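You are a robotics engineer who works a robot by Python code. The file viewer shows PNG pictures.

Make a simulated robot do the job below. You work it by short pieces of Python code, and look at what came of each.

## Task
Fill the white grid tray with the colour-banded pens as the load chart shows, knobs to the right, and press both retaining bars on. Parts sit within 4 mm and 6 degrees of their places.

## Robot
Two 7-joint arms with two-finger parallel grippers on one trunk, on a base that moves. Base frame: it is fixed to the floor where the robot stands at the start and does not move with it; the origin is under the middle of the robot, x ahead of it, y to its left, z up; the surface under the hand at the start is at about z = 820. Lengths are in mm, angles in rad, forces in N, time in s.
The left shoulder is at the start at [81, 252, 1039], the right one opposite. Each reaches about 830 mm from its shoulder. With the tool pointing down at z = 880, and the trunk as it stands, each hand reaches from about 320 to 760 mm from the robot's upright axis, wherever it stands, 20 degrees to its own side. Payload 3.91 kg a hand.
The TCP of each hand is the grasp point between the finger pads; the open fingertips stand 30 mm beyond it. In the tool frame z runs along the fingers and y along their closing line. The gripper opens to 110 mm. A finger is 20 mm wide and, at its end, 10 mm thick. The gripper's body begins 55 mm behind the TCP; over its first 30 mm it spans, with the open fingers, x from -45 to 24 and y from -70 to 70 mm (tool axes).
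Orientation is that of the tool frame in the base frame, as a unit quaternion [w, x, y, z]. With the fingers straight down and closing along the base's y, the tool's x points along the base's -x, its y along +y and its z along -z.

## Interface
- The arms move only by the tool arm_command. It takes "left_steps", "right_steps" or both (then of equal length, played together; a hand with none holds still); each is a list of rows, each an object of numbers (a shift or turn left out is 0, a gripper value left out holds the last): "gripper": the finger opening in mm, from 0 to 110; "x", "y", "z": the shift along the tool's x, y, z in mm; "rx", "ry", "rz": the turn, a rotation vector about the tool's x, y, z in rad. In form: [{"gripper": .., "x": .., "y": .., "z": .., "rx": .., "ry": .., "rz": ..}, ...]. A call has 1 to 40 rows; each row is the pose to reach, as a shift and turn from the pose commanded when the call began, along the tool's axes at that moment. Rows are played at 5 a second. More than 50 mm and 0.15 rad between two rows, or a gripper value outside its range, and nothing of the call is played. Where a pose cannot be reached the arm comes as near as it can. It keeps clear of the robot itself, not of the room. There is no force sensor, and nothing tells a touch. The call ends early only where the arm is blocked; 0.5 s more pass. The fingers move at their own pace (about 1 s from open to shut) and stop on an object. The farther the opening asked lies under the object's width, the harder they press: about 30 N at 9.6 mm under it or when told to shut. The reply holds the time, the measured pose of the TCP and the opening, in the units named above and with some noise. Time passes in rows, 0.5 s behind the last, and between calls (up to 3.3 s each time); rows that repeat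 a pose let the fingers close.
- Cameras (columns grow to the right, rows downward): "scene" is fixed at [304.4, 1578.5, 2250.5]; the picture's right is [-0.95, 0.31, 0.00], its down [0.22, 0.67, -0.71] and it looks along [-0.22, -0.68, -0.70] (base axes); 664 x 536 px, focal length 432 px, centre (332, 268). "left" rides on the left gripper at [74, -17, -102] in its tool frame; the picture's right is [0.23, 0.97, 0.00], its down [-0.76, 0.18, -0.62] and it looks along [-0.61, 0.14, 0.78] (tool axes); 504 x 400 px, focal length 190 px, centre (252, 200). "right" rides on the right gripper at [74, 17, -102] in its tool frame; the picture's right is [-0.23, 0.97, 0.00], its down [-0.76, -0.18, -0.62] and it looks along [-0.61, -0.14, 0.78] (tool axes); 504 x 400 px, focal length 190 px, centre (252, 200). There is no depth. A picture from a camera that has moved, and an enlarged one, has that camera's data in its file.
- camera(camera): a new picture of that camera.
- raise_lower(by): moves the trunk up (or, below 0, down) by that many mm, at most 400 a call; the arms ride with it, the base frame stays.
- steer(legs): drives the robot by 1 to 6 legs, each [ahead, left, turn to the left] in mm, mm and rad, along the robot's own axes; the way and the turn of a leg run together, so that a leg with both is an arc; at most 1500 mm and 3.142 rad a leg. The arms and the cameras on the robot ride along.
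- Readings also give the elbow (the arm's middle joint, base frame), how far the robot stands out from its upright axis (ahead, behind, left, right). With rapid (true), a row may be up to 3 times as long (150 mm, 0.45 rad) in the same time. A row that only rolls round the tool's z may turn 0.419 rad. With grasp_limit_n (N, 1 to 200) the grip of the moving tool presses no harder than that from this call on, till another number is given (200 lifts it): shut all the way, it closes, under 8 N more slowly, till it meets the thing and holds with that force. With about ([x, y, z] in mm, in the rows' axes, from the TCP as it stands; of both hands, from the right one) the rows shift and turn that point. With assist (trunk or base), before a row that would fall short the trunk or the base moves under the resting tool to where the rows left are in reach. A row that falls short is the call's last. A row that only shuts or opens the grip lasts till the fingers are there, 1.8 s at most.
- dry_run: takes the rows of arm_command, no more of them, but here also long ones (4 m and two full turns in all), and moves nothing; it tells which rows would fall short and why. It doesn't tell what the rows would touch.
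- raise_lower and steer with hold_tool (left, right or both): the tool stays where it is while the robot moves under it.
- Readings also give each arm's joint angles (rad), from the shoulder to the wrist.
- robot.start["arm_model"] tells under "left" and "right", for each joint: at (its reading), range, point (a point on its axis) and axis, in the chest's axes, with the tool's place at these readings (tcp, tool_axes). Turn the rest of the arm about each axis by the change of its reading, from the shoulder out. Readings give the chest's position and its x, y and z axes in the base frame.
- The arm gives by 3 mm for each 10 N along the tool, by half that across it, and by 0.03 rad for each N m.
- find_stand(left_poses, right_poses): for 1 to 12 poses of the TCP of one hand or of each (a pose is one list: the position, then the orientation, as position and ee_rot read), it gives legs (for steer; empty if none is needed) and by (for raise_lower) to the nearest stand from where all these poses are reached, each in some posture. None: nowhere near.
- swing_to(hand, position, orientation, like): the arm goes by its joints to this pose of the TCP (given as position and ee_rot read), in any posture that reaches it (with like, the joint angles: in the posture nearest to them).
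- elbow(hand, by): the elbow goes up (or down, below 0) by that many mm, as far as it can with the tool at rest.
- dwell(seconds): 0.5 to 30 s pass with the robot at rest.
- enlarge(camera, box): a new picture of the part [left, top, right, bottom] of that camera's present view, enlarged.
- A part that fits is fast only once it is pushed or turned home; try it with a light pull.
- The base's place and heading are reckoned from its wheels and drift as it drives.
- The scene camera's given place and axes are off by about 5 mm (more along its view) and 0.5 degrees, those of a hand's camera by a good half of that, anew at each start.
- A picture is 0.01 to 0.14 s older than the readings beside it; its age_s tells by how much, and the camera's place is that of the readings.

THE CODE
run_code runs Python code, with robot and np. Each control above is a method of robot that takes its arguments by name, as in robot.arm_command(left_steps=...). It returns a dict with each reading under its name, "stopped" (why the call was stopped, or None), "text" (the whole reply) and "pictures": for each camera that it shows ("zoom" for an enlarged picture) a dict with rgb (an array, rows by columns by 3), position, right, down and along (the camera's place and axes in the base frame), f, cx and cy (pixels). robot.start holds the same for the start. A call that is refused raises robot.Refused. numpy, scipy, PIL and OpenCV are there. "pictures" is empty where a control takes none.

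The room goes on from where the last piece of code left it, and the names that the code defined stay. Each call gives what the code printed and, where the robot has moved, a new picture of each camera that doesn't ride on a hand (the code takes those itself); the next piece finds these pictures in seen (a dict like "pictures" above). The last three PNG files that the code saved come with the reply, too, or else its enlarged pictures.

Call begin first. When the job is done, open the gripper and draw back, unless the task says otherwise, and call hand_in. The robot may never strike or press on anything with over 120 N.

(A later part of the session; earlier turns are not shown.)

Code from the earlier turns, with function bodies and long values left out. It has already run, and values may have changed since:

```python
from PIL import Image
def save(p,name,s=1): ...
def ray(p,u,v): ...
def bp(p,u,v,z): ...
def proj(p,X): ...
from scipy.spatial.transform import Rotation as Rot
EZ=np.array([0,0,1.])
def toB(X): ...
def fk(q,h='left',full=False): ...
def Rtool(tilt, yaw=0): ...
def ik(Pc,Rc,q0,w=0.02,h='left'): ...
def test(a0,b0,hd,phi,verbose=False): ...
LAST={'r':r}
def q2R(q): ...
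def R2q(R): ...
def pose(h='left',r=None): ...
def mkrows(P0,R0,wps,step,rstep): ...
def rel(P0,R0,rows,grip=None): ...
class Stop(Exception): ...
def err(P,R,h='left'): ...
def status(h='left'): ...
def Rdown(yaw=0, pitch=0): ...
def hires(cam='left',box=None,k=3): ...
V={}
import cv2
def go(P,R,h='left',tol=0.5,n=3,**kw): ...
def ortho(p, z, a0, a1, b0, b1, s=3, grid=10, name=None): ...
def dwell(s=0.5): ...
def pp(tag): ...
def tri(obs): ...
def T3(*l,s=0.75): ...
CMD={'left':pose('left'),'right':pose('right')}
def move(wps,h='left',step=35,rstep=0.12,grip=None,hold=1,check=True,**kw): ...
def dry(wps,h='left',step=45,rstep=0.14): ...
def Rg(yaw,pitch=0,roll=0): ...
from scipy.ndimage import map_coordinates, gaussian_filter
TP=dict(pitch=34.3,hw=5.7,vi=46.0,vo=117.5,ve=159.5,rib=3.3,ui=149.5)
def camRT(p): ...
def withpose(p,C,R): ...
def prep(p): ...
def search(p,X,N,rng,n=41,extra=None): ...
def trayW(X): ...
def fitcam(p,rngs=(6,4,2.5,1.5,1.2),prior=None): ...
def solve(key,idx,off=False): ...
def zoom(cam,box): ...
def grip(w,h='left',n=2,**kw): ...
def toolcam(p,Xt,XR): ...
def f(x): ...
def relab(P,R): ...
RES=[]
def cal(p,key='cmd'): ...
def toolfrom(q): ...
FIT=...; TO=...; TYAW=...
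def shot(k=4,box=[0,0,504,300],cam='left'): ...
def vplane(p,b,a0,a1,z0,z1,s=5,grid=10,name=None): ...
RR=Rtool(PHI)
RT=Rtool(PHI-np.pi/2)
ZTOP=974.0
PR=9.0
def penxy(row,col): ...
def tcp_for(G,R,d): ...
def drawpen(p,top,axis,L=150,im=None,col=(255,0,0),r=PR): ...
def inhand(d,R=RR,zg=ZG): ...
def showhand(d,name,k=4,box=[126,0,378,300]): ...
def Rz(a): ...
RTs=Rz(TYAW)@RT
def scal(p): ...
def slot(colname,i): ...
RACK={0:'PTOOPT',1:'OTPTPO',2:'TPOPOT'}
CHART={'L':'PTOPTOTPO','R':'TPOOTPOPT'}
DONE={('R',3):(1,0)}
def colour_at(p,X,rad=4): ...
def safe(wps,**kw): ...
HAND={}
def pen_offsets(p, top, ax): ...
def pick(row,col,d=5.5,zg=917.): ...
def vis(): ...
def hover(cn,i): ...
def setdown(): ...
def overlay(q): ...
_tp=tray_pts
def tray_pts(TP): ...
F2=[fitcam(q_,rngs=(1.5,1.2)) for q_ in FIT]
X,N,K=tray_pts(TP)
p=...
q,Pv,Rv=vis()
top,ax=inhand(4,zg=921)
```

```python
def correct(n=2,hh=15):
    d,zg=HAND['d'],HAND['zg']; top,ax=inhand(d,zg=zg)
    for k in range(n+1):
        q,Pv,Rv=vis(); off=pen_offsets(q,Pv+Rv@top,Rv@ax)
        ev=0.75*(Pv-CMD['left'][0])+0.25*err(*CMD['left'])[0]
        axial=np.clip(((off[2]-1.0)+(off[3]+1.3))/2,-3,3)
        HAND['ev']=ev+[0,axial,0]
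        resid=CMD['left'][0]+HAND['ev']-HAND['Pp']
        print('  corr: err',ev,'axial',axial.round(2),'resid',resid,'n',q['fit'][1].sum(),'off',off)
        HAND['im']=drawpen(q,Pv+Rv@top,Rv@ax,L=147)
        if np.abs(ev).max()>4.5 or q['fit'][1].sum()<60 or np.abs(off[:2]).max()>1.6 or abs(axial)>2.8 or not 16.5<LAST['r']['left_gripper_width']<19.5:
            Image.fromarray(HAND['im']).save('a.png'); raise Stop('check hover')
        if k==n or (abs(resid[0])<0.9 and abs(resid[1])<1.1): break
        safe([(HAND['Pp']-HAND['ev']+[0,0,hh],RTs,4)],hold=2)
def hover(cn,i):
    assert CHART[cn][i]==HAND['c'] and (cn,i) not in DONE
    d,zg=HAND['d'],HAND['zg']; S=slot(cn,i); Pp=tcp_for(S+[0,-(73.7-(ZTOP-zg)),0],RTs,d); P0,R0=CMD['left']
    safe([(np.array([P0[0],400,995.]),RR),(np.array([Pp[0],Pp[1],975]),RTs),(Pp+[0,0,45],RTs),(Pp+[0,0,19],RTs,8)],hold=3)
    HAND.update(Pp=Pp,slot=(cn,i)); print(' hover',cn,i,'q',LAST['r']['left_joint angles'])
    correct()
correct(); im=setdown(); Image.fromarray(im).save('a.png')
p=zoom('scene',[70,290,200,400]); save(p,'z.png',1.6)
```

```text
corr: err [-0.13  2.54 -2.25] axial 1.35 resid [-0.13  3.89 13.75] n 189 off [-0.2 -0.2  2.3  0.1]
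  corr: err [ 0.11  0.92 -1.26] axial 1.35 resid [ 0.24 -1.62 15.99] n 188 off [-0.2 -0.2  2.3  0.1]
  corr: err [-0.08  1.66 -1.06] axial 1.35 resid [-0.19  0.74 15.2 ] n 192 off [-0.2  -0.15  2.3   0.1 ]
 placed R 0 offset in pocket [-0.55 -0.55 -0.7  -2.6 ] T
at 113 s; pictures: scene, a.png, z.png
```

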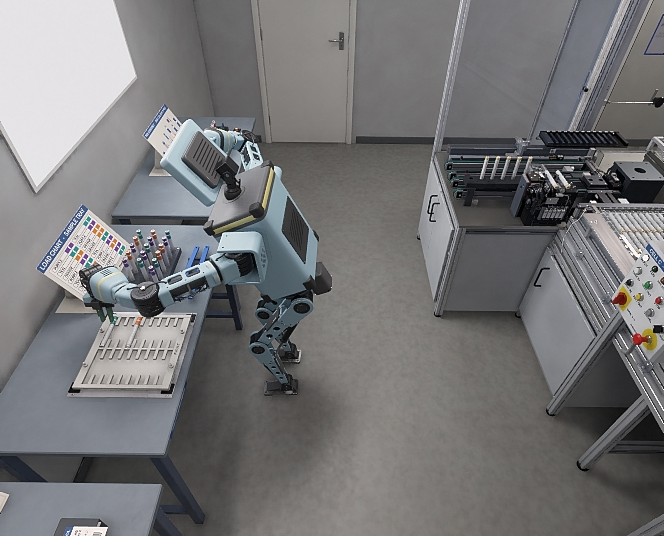

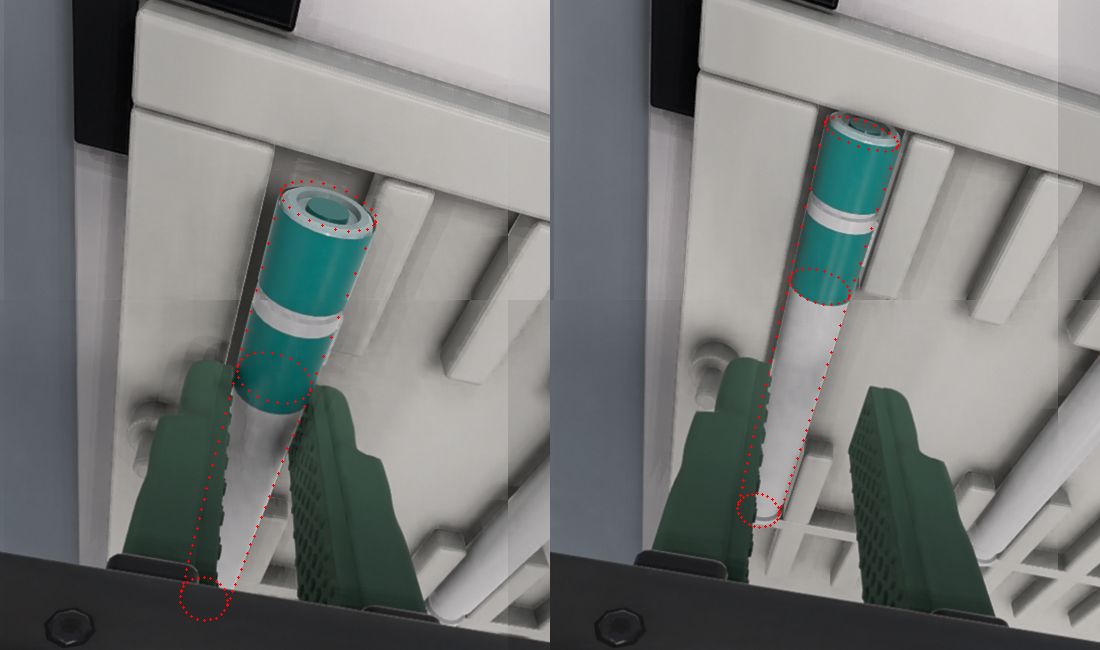

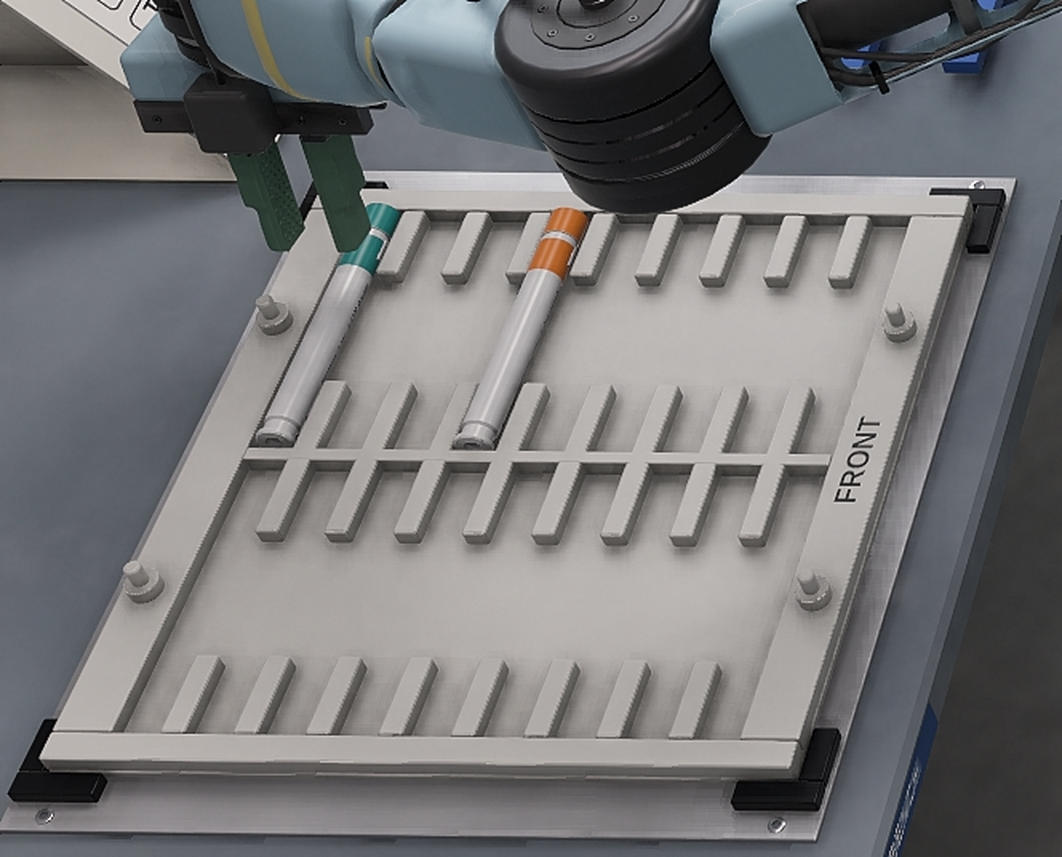

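```python
def shift(pa,pb,box):
    x0,y0,x1,y1=box; A=np.asarray(pa['rgb']).mean(2).astype(np.float32)[y0:y1,x0:x1]; B=np.asarray(pb['rgb']).mean(2).astype(np.float32)[y0:y1,x0:x1]
    M=np.eye(2,3,dtype=np.float32); cc,M=cv2.findTransformECC(A,B,M,cv2.MOTION_TRANSLATION); return M[:,2].round(2)
def trayshift():
    p=zoom('scene',[70,290,200,400]); out={}
    for nm,b in dict(pinBL=(72,345,112,385),pinFL=(490,348,528,388),pinFR=(545,182,582,220),divL=(200,400,460,450),screw=(15,500,45,522),screw2=(472,505,500,525)).items():
        try: out[nm]=shift(V['sc1'],p,b).tolist()
        except Exception as e: out[nm]=None
    return p,out
p,o=trayshift(); print(o, 'mm/px ~',1750/p['f'])
a=ortho(q,TO[2]+8,690,740,490,550,s=10,grid=5)
q2,Pv,Rv=vis(); print(Pv-CMD['left'][0],err(*CMD['left']))
Image.fromarray(ortho(q2,TO[2],680,740,490,560,s=12,grid=5)).save('a.png'); print(q2['position'])
```

```text
{'pinBL': [-0.33000001311302185, -0.3799999952316284], 'pinFL': [-0.20000000298023224, -0.46000000834465027], 'pinFR': [-0.6800000071525574, -0.07000000029802322], 'divL': [-0.6000000238418579, -0.12999999523162842], 'screw': [0.03999999910593033, -0.009999999776482582], 'screw2': [0.05000000074505806, 0.03999999910593033]} mm/px ~ 0.8307619273676715
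[-1.87  0.37 -1.37] (array([-1.63, -0.57, -0.5 ]), array([ 0.27, -0.03,  0.12]))
[703.83 408.26 991.49]
at 113 s; pictures: a.png
```

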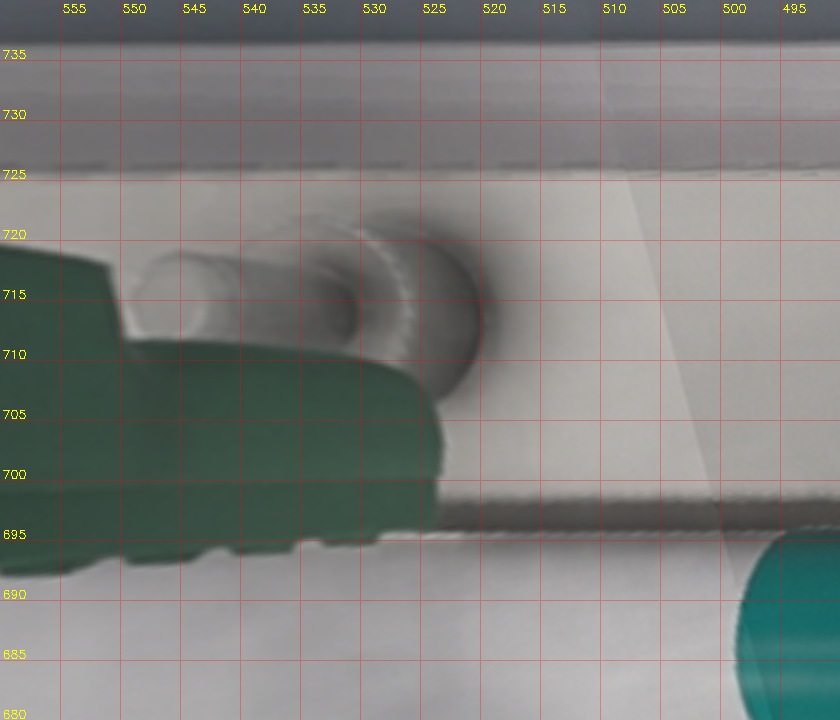

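```python
TO=TO+np.array([0.4,-0.3,0])
def Rb(a): return Rot.from_rotvec([0,a,0]).as_matrix()
def correct(n=2,hh=15):
    d,zg=HAND['d'],HAND['zg']; top,ax=inhand(d,zg=zg); R=HAND['R']
    for k in range(n+1):
        q,Pv,Rv=vis(); off=pen_offsets(q,Pv+Rv@top,Rv@ax)
        ev=0.75*(Pv-CMD['left'][0])+0.25*err(*CMD['left'])[0]
        axial=np.clip(((off[2]-1.0)+(off[3]+1.3))/2,-3,3)
        HAND['ev']=ev+[0,axial,0]
        resid=CMD['left'][0]+HAND['ev']-HAND['Pp']
        print('  corr: vis',Pv-CMD['left'][0],'read',err(*CMD['left'])[0],'resid',resid,'n',q['fit'][1].sum(),'off',off)
        HAND['im']=drawpen(q,Pv+Rv@top,Rv@ax,L=147)
        if np.abs(ev).max()>4.5 or q['fit'][1].sum()<60 or np.abs(off[:2]).max()>1.6 or abs(axial)>2.8 or not 16.5<LAST['r']['left_gripper_width']<19.5:
            Image.fromarray(HAND['im']).save('a.png'); raise Stop('check hover')
        if k==n or (abs(resid[0])<0.9 and abs(resid[1])<1.2): break
        safe([(CMD['left'][0]-0.75*resid*[1,1,0]+[0,0,hh-resid[2]],R,4)],hold=2)
def hover(cn,i):
    assert CHART[cn][i]==HAND['c'] and (cn,i) not in DONE
    R=Rz(TYAW)@Rb(np.radians({0:-12,8:12}.get(i,0)))@RT; HAND['R']=R
    d,zg=HAND['d'],HAND['zg']; S=slot(cn,i); Pp=tcp_for(S+[0,-(73.7-(ZTOP-zg))+0.4,0],R,d); P0,R0=CMD['left']
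    safe([(np.array([P0[0],400,995.]),RR),(np.array([Pp[0],Pp[1],975]),R),(Pp+[0,0,45],R),(Pp+[0,0,19],R,8)],hold=3)
    HAND.update(Pp=Pp,slot=(cn,i)); print(' hover',cn,i,'q',LAST['r']['left_joint angles'])
    correct()
def setdown():
    cn,i=HAND['slot']; d=HAND['d']; Pc=HAND['Pp']-HAND['ev']; R=HAND['R']
    h=1.3 if 0<i<8 else 5.5
    safe([(Pc+[0,0,12],R,4),(Pc+[0,0,h],R,4)],hold=2)
    g=grip(23.5,n=2)
    safe([(Pc+[0,0,h+14],R,7),(Pc+[0,0,45],R,15)],hold=2)
    q,Pv,Rv=vis(); S=slot(cn,i); A=Rz(TYAW)@np.array([0,-1.,0]); off=pen_offsets(q,S+A*73.5,A)
    im=drawpen(q,S+A*73.5,A,L=147); DONE[(cn,i)]=HAND['src']
    print(' placed',cn,i,'open',g,'offset in pocket',off,colour_at(q,S+A*65+[0,0,9]))
    return np.hstack([HAND['im'][100:750,500:1050],im[100:750,500:1050]])
def job(L):
    ims=[]
    try:
        for (row,col),(cn,i) in L:
            assert RACK[row][col]==CHART[cn][i] and (row,col) not in DONE.values()
            pick(row,col,*((4.,921.) if i in (0,8) else (5.5,917.))); hover(cn,i); ims.append(setdown())
    finally:
        if ims: Image.fromarray(np.hstack([cv2.resize(x,None,fx=0.6,fy=0.6,interpolation=cv2.INTER_AREA) for x in ims]) if len(ims)>1 else ims[0]).save('b.png')
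        p,o=trayshift(); print({k:np.round(v,2).tolist() for k,v in o.items() if v is not None}); save(p,'z.png',1.6)
job([((0,0),('L',0))])
```

```text
picked 0 0 P grip 17.4 elbow [ 297.79  685.07 1015.9 ] rack off [ 1.15  0.3   0.4  -1.5 ] q [1.368, 0.993, -1.108, 1.81, 2.522, -0.836, 1.74]
 hover L 0 q [1.733, 0.986, -1.391, 1.267, 1.178, -1.339, 1.927]
  corr: vis [-0.19  0.38  1.72] read [0.19 1.23 0.91] resid [-0.1   1.34 20.51] n 140 off [ 0.   0.   1.7 -0.5]
  corr: vis [0.18 0.72 1.07] read [0.7  3.6  0.23] resid [ 0.38  1.19 14.34] n 133 off [ 0.   -0.05  1.7  -0.5 ]
 placed L 0 open 24.0 offset in pocket [-1.55 -1.45 -0.4  -2.8 ] P
{'pinBL': [-1.35, -0.54], 'pinFL': [-0.85, -0.28], 'divL': [-0.88, -0.09], 'screw': [0.09, -0.01], 'screw2': [-0.06, 0.06]}
at 131 s; pictures: scene, b.png, z.png
```

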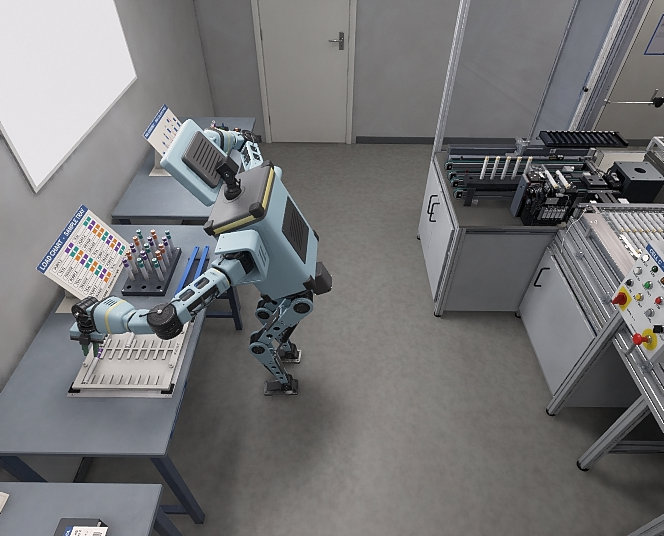

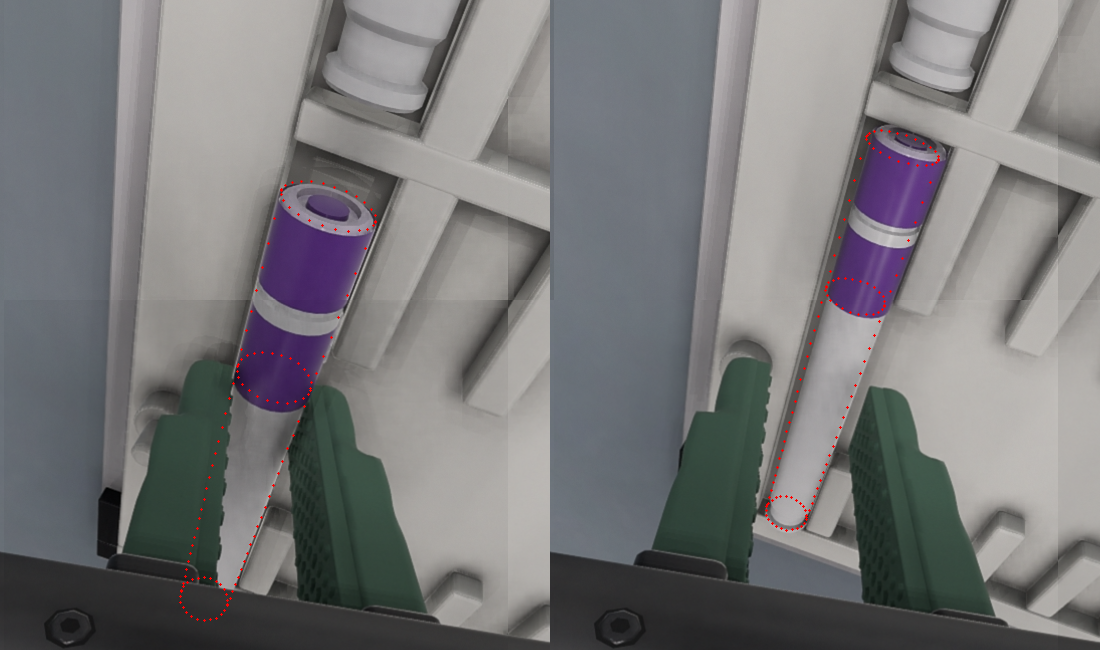

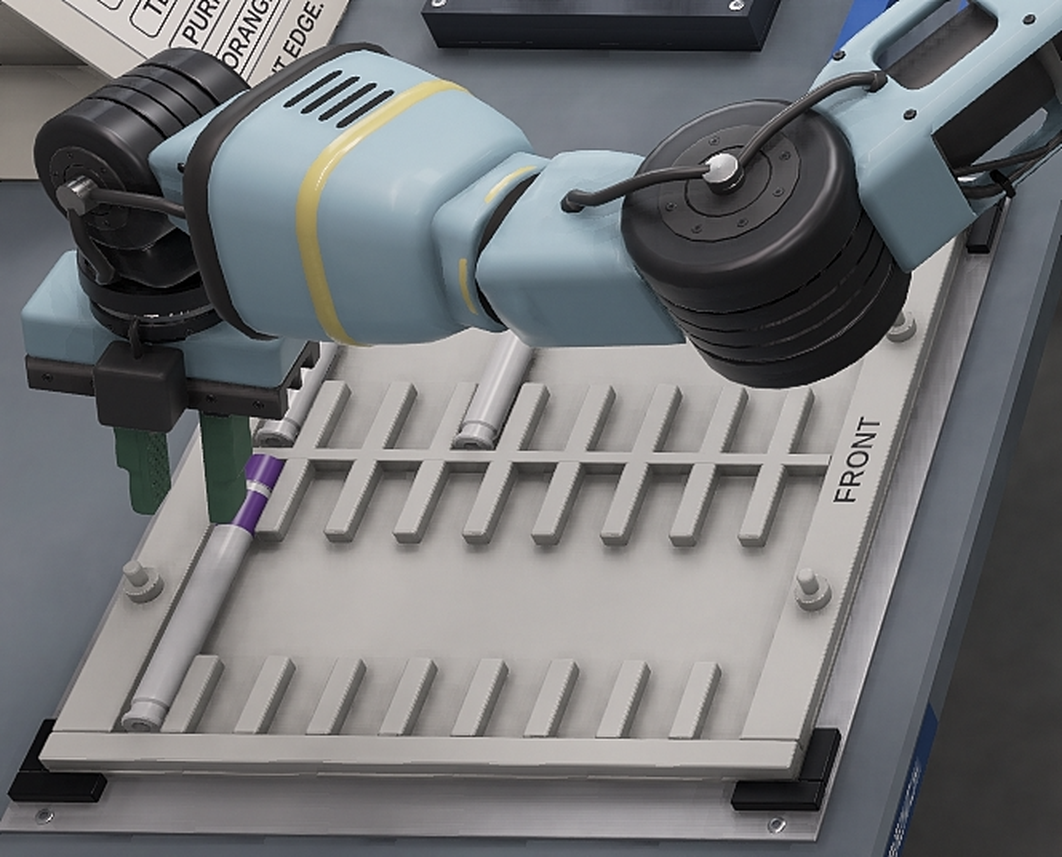

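```python
p=shot(6,[168,0,336,133]); q0,Pv,Rv=vis(); p=withpose(p,*camRT(q0)); print(p['position'])
Image.fromarray(ortho(p,TO[2],660,705,580,665,s=16,grid=5)).save('a.png')
```

```text
[679.46 566.24 992.64]
at 131 s; pictures: a.png
```

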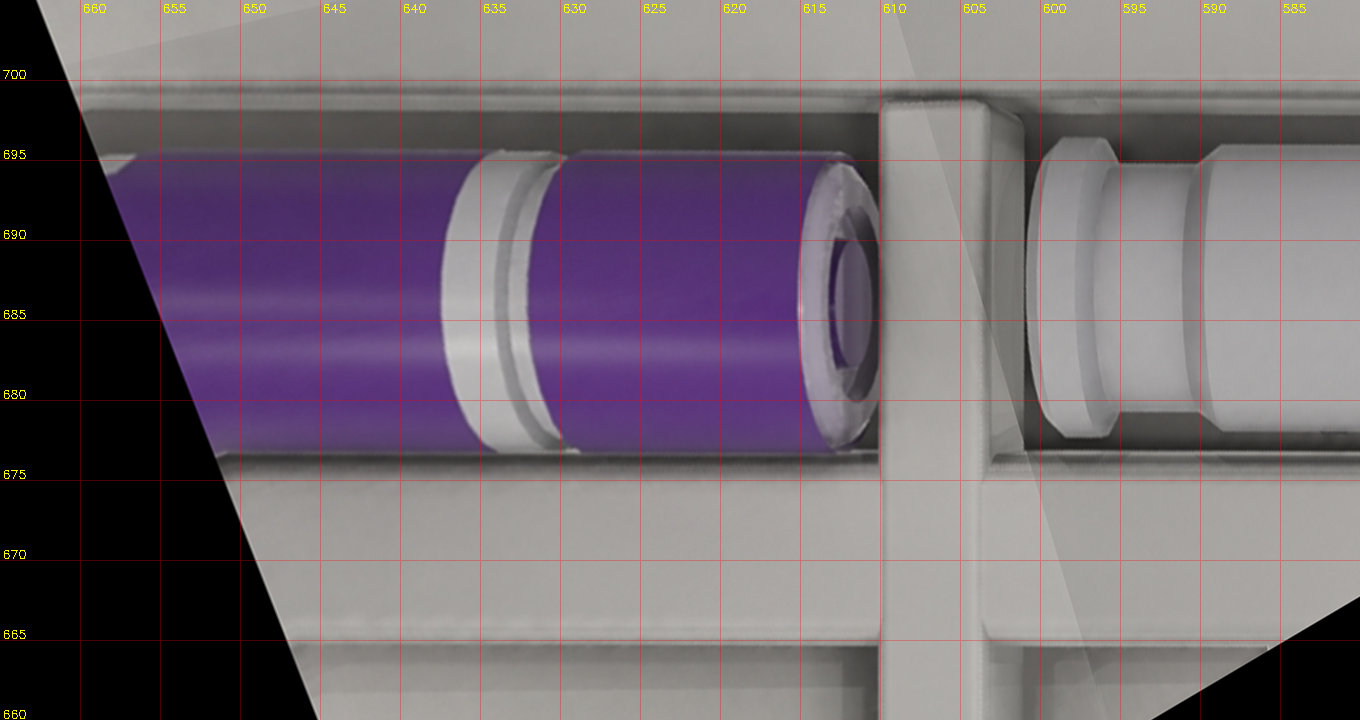

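```python
TO=TO+np.array([0.3,0,0])
def hover(cn,i):
    assert CHART[cn][i]==HAND['c'] and (cn,i) not in DONE
    R=Rz(TYAW)@Rb(np.radians({0:-12,8:12}.get(i,0)))@RT; HAND['R']=R
    d,zg=HAND['d'],HAND['zg']; S=slot(cn,i); Pp=tcp_for(S+[0,-(74-(ZTOP-zg))+1.3,0],R,d); P0,R0=CMD['left']
    safe([(np.array([P0[0],400,995.]),RR),(np.array([Pp[0],Pp[1],975]),R),(Pp+[0,0,45],R),(Pp+[0,0,19],R,8)],hold=3)
    HAND.update(Pp=Pp,slot=(cn,i)); print(' hover',cn,i,'q',LAST['r']['left_joint angles'])
    correct()
pick(0,1,4.,921.); hover('R',8); Image.fromarray(HAND['im']).save('a.png')
p,o=trayshift(); save(p,'z.png',1.6); print(o)
```

```text
picked 0 1 T grip 17.6 elbow [ 315.47  665.36 1009.8 ] rack off [ 0.9  -0.35  0.5  -1.5 ] q [1.403, 0.906, -1.159, 1.836, 2.443, -0.738, 1.819]
 hover R 8 q [1.714, 1.175, -1.506, 2.243, 1.426, -1.758, 2.642]
  corr: vis [-0.8  -0.79  0.54] read [-0.74 -0.14  1.11] resid [-0.79  0.32 19.68] n 106 off [-0.35 -0.2   1.9  -0.3 ]
{'pinBL': [-1.3899999856948853, -0.4399999976158142], 'pinFL': [-0.7799999713897705, -0.49000000953674316], 'pinFR': [-29.290000915527344, -12.59000015258789], 'divL': [-0.9599999785423279, -0.1599999964237213], 'screw': [-0.0, -0.009999999776482582], 'screw2': [-0.029999999329447746, 0.05999999865889549]}
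at 146 s; pictures: scene, a.png, z.png
```

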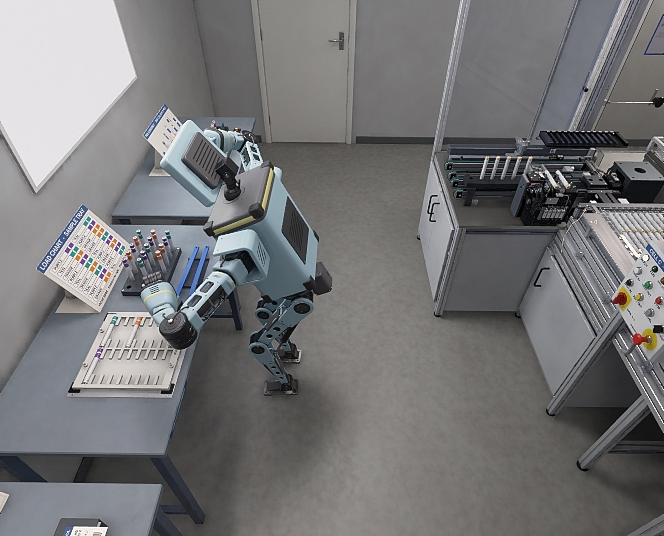

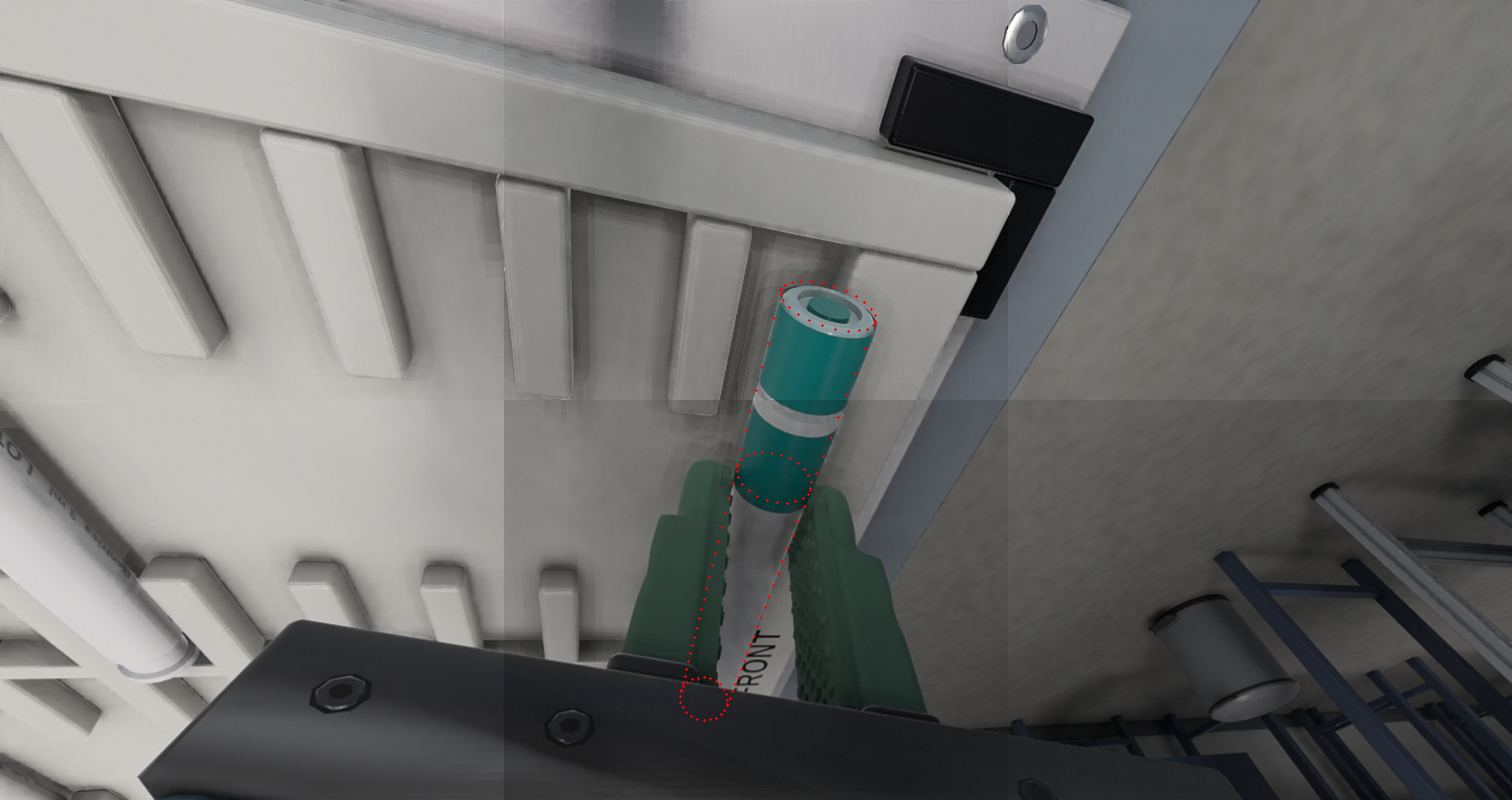

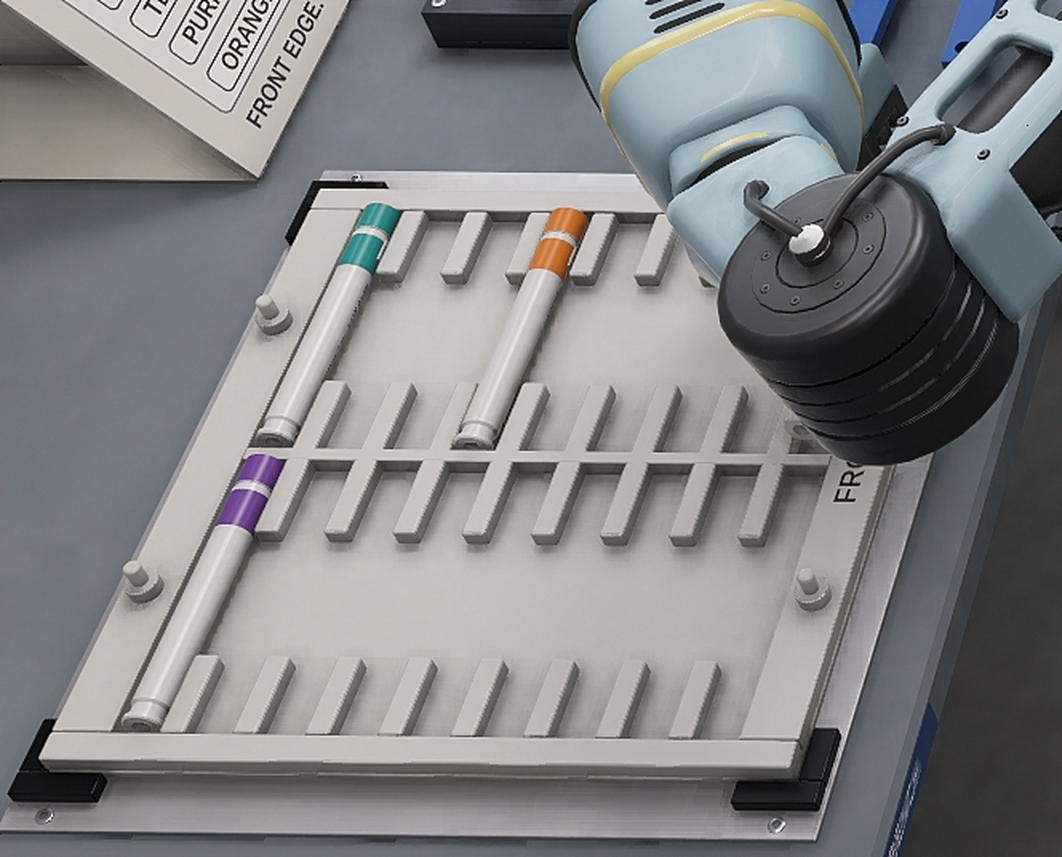

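```python
def setdown():
    cn,i=HAND['slot']; d=HAND['d']; Pc=HAND['Pp']-HAND['ev']; R=HAND['R']
    h=1.5 if 0<i<8 else 6.5
    safe([(Pc+[0,0,12],R,4),(Pc+[0,0,h],R,4)],hold=2)
    g=grip(23,n=2)
    safe([(Pc+[0,0,h+14],R,7),(Pc+[0,0,45],R,15)],hold=2)
    q,Pv,Rv=vis(); S=slot(cn,i); A=Rz(TYAW)@np.array([0,-1.,0]); off=pen_offsets(q,S+A*74,A)
    im=drawpen(q,S+A*74,A,L=148); DONE[(cn,i)]=HAND['src']
    print(' placed',cn,i,'open',g,'offset in pocket',off,colour_at(q,S+A*65+[0,0,9]))
    return np.hstack([HAND['im'][100:750,500:1050],im[100:750,500:1050]])
im=setdown(); Image.fromarray(im).save('a.png'); print(trayshift()[1])
job([((1,1),('L',1))])
```

```text
placed R 8 open 22.5 offset in pocket [-1.3 -1.2  2.   0.5] T
{'pinBL': [-1.309999942779541, -0.46000000834465027], 'pinFL': [-0.6100000143051147, -0.5], 'pinFR': [-29.260000228881836, -11.630000114440918], 'divL': [-0.9200000166893005, -0.15000000596046448], 'screw': [0.009999999776482582, -0.0], 'screw2': [-0.019999999552965164, 0.09000000357627869]}
picked 1 1 T grip 17.5 elbow [352.47 623.95 989.4 ] rack off [-0.1  -0.05 -1.8  -3.  ] q [1.431, 0.738, -1.079, 1.538, 2.41, -0.909, 1.805]
 hover L 1 q [1.792, 0.969, -1.459, 1.213, 1.279, -1.511, 1.841]
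  corr: vis [-0.96  1.08  0.91] read [-0.87  2.1   0.12] resid [-0.94  2.08 19.72] n 220 off [-0.35 -0.25  1.7  -0.5 ]
  corr: vis [0.47 1.06 1.56] read [-0.73  2.15  0.34] resid [ 0.87  0.52 15.54] n 249 off [-0.4 -0.2  1.7 -0.5]
 placed L 1 open 22.7 offset in pocket [-1.2  -0.85  0.3  -2.  ] T
{'pinBL': [-1.19, -0.53], 'pinFL': [-0.81, -0.31], 'pinFR': [0.98, 0.6], 'divL': [-0.85, -0.09], 'screw': [0.07, -0.01], 'screw2': [0.11, 0.0]}
at 168 s; pictures: scene, a.png, b.png, z.png
```

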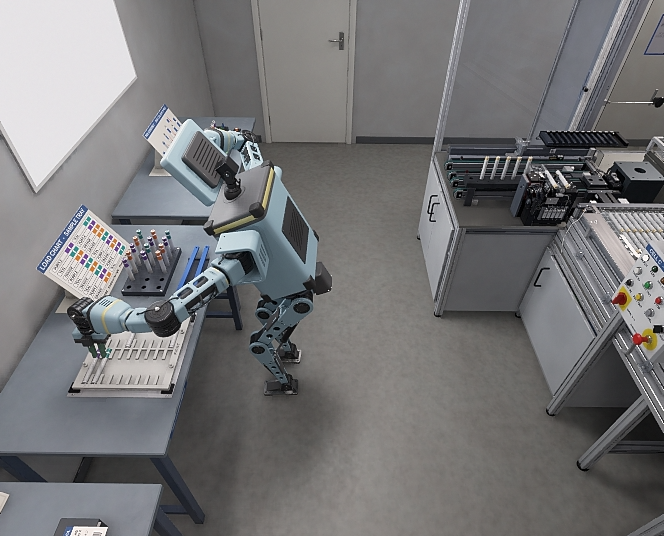

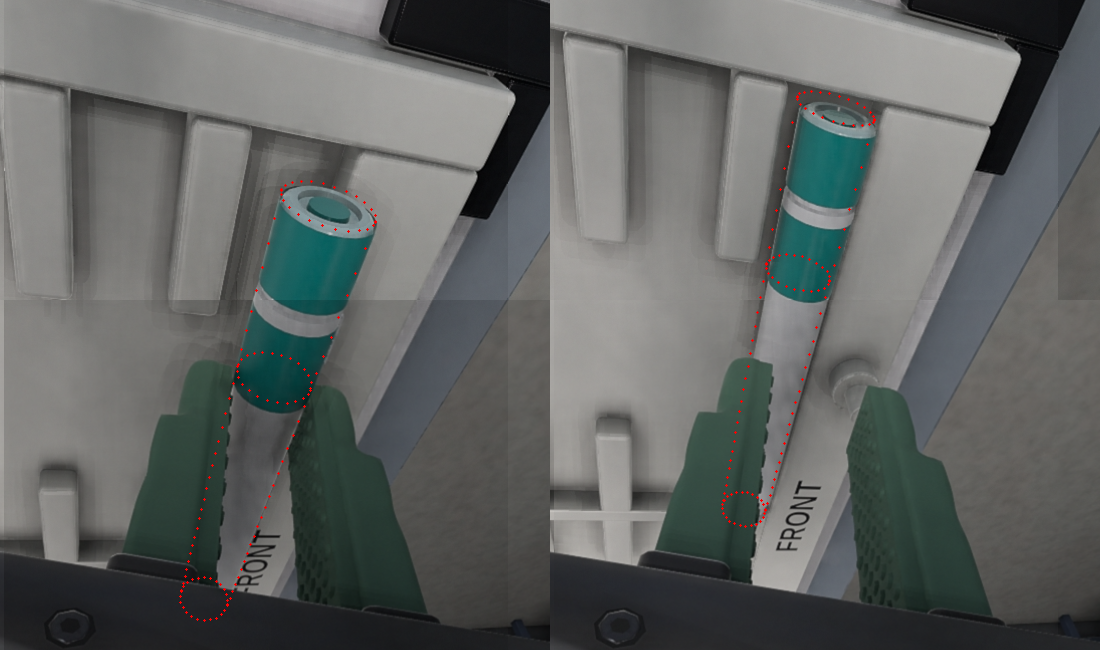

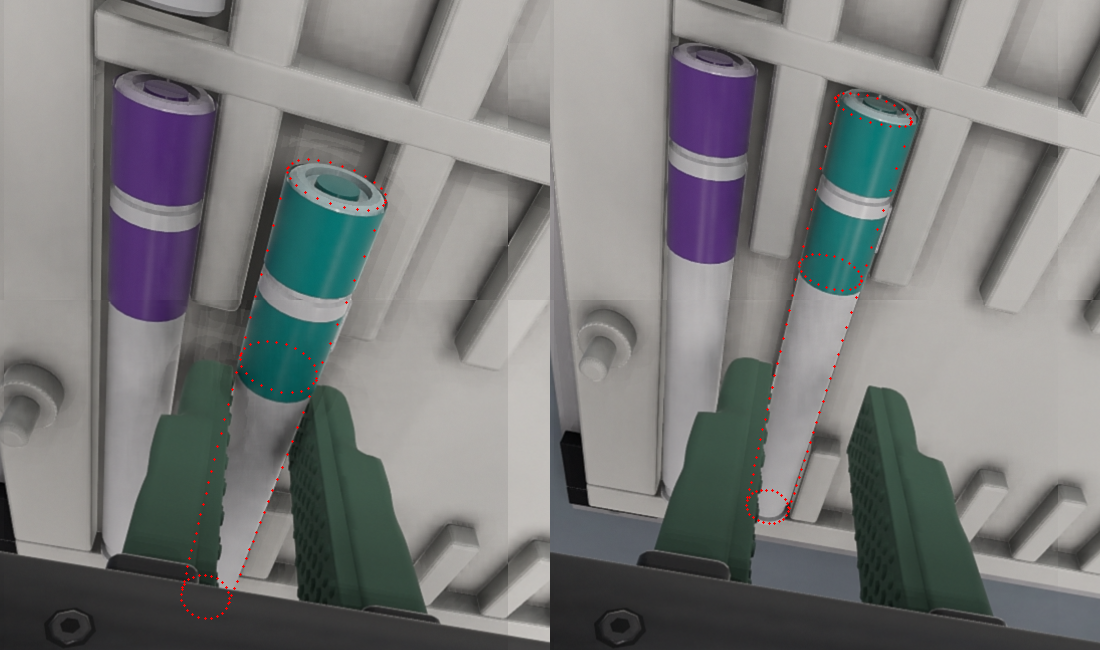

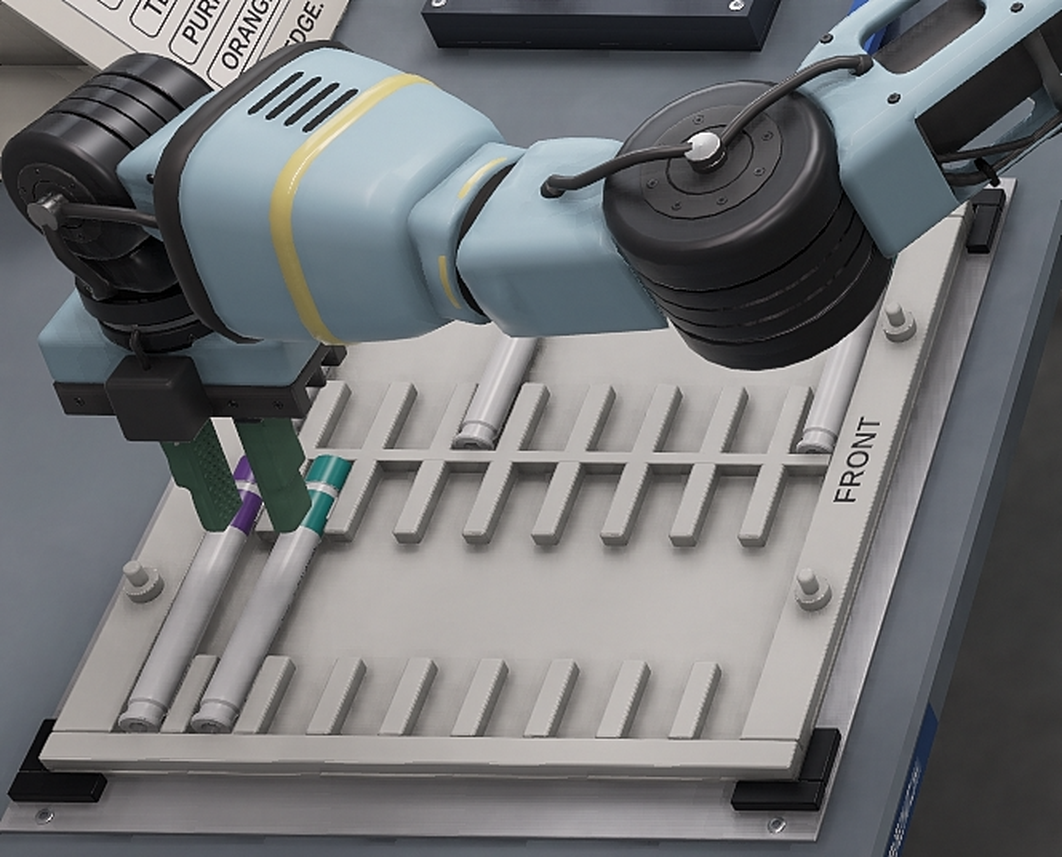

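```python
job([((2,1),('R',1)),((0,2),('L',8)),((1,2),('L',3))])
```

```text
picked 2 1 P grip 17.5 elbow [394.72 566.05 989.7 ] rack off [ 0.5  -0.75 -0.4  -2.2 ] q [1.484, 0.541, -0.984, 1.176, 2.339, -1.11, 1.761]
 hover R 1 q [1.861, 0.771, -1.573, 1.419, 1.314, -1.578, 2.248]
  corr: vis [ 0.65 -1.01  3.19] read [ 1.69 -0.78  1.12] resid [ 0.91 -0.55 21.67] n 206 off [-0.2  0.   1.1 -0.6]
  corr: vis [ 1.4  -0.91  1.13] read [0.49 0.59 0.3 ] resid [ 0.49  0.18 13.25] n 169 off [-0.15 -0.05  1.1  -0.8 ]
 placed R 1 open 22.7 offset in pocket [-0.55 -0.55  3.    1.1 ] P
picked 0 2 O grip 17.4 elbow [ 337.03  643.91 1002.9 ] rack off [ 0.75 -0.25  1.6  -0.7 ] q [1.475, 0.806, -1.251, 1.834, 2.386, -0.625, 1.887]
 hover L 8 q [1.398, 1.511, -1.194, 2.039, 1.356, -1.658, 2.103]
  corr: vis [-0.89 -0.19 -0.45] read [0.13 0.75 2.81] resid [-0.64 -1.96 19.37] n 116 off [ 0.1  0.1 -1.3 -3. ]
  corr: vis [-0.76 -0.12 -0.67] read [-0.22 -0.46 -0.02] resid [-0.14 -0.74 14.13] n 113 off [ 0.05  0.05 -1.3  -3.  ]
 placed L 8 open 22.4 offset in pocket [-1.75 -1.35  3.    1.3 ] O
picked 1 2 P grip 17.2 elbow [361.49 594.37 967.6 ] rack off [0.25 0.2  2.6  0.5 ] q [1.381, 0.616, -1.004, 1.543, 2.231, -0.874, 1.929]
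 hover L 3 q [1.618, 1.164, -1.276, 1.552, 1.223, -1.574, 1.96]
  corr: vis [-0.86  2.49 -1.53] read [-1.33  2.05  0.02] resid [-0.98  1.88 17.86] n 229 off [-0.1   0.05  0.3  -1.6 ]
  corr: vis [-0.39  0.62 -0.79] read [-0.56  1.86  0.48] resid [ 0.3  -0.98 15.67] n 232 off [-0.1   0.05  0.3  -1.6 ]
 placed L 3 open 22.4 offset in pocket [ 0.25  0.3   1.3  -0.4 ] P
{'pinBL': [-1.25, -0.44], 'pinFL': [-0.5, -0.13], 'divL': [-1.91, 0.82], 'screw': [0.12, -0.0], 'screw2': [0.12, 0.11]}
at 226 s; pictures: scene, b.png, z.png
```

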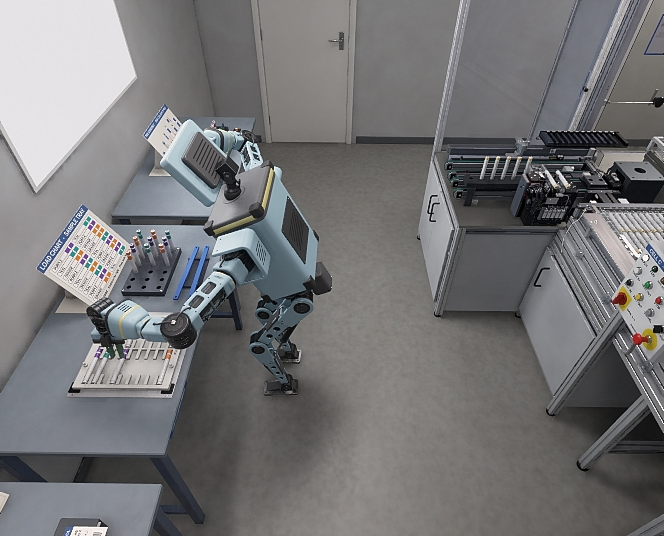

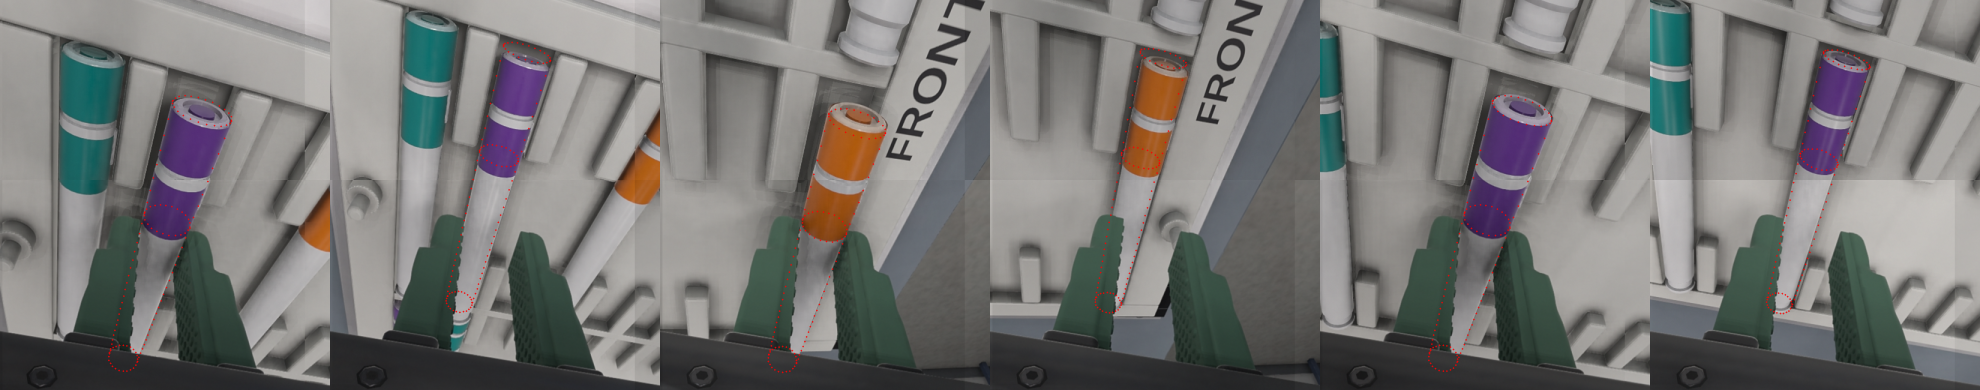

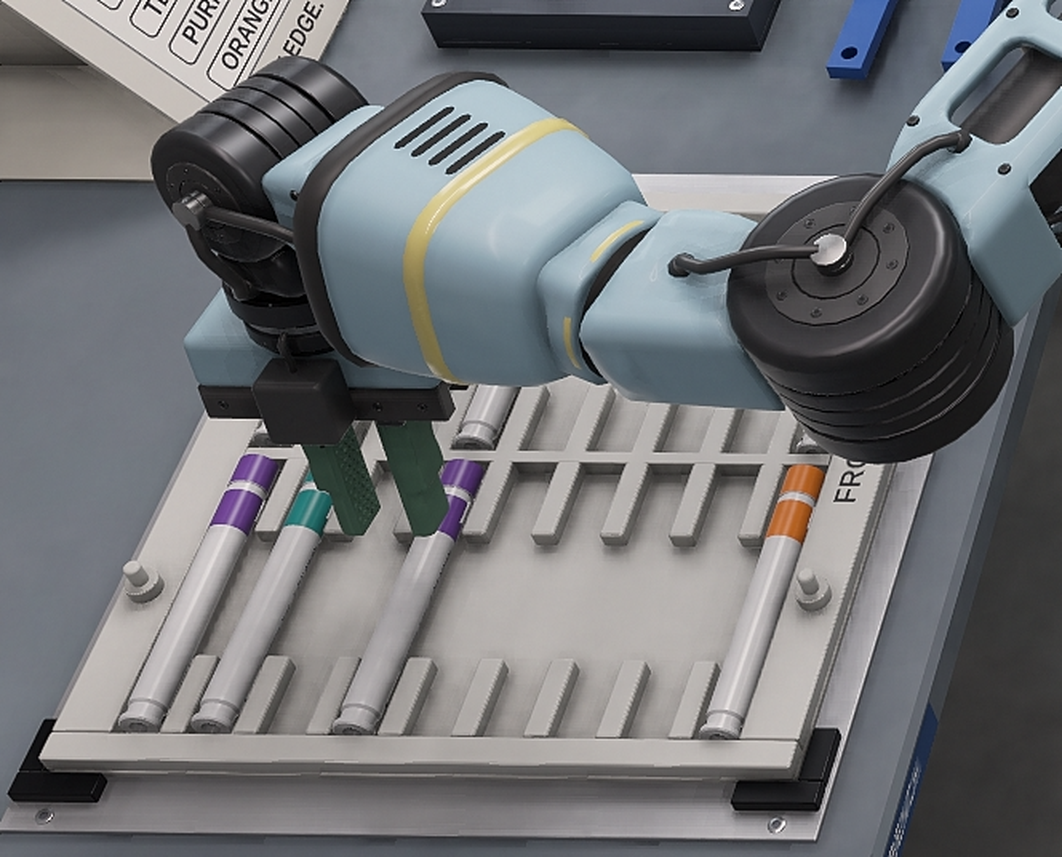

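```python
def hover(cn,i):
    assert CHART[cn][i]==HAND['c'] and (cn,i) not in DONE
    R=Rz(TYAW)@Rb(np.radians({0:-12,8:12}.get(i,0)))@RT; HAND['R']=R
    d,zg=HAND['d'],HAND['zg']; S=slot(cn,i); Pp=tcp_for(S+[0,-(74-(ZTOP-zg))+0.6,0],R,d); P0,R0=CMD['left']
    safe([(np.array([P0[0],400,995.]),RR),(np.array([Pp[0],Pp[1],975]),R),(Pp+[0,0,45],R),(Pp+[0,0,19],R,8)],hold=3)
    HAND.update(Pp=Pp,slot=(cn,i)); print(' hover',cn,i,'q',LAST['r']['left_joint angles'])
    correct()
def pick(row,col,d=5.5,zg=917.):
    G=np.r_[penxy(row,col),zg]; P=tcp_for(G,RR,d); P0,R0=CMD['left']
    w=[]
    if P0[1]>430: w=[(np.array([P0[0],P0[1],975.]),R0),(np.array([P[0],400,995.]),RR)]
    w+=[(P+[0,50,55],RR)]
    safe(w,grip=40,hold=1)
    el=toB(LAST['r']['left_elbow'])
    if el[2]<1015:
        e0=err(*CMD['left']); LAST['r']=robot.elbow(hand='left',by=float(1035-el[2])); print('elbow',el,'->',toB(LAST['r']['left_elbow']),e0[0],err(*CMD['left'])[0],LAST['r']['stopped'])
    safe([(P+[0,30,0],RR,18)],hold=2)
    el=toB(LAST['r']['left_elbow'])
    if el[2]<955: raise Stop('elbow low %s'%el)
    if np.abs(err(*CMD['left'])[0]).max()>4: raise Stop('pose off %s'%err(*CMD['left'])[0])
    p=shot(2,[126,0,378,200]); seen_=colour_at(p,np.r_[penxy(row,col)+[0,9],ZTOP-8])
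    off=pen_offsets(p,np.r_[penxy(row,col),ZTOP],EZ)
    if seen_!=RACK[row][col]: save(p,'a.png'); raise Stop('colour '+seen_)
    safe([(P,RR,12)],hold=2)
    g=grip(0,n=2,grasp_limit_n=20)
    if not 16.5<g<19.5: raise Stop('grip %s'%g)
    safe([(P+[0,0,30],RR,8),(P+[0,0,55],RR,15)],hold=0)
    HAND.update(d=d,zg=zg,c=RACK[row][col],src=(row,col))
    print('picked',row,col,seen_,'grip',LAST['r']['left_gripper_width'],'elbow',el,'rack off',off,'q',LAST['r']['left_joint angles'])
job([((2,2),('R',2))])
```

```text
elbow [ 400.33  564.17 1000.5 ] -> [ 409.79  580.33 1027.  ] [-0.99 -1.39  0.71] [-1.4  -1.74  0.51] None
picked 2 2 O grip 17.6 elbow [ 410.16  555.29 1004.6 ] rack off [ 1.55  1.65  1.   -0.9 ] q [1.552, 0.497, -1.127, 1.19, 2.419, -0.988, 1.744]
 hover R 2 q [1.854, 0.859, -1.585, 1.59, 1.311, -1.58, 2.334]
  corr: vis [-1.07  1.16 -1.82] read [-0.46  0.87  1.12] resid [-0.92  0.19 17.92] n 189 off [-0.25 -0.1  -0.1  -2.  ]
  corr: vis [-0.2   0.18 -2.21] read [ 0.48 -0.33 -0.36] resid [ 0.66 -0.99 14.34] n 156 off [-0.25 -0.15 -0.1  -2.  ]
 placed R 2 open 22.5 offset in pocket [-1.1  -0.85  2.1   0.3 ] O
{'pinBL': [-0.45, -0.74], 'pinFL': [0.02, 0.03], 'pinFR': [0.66, 0.33], 'divL': [-1.54, 0.93], 'screw': [0.07, 0.01], 'screw2': [0.28, -0.18]}
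at 248 s; pictures: scene, b.png, z.png
```

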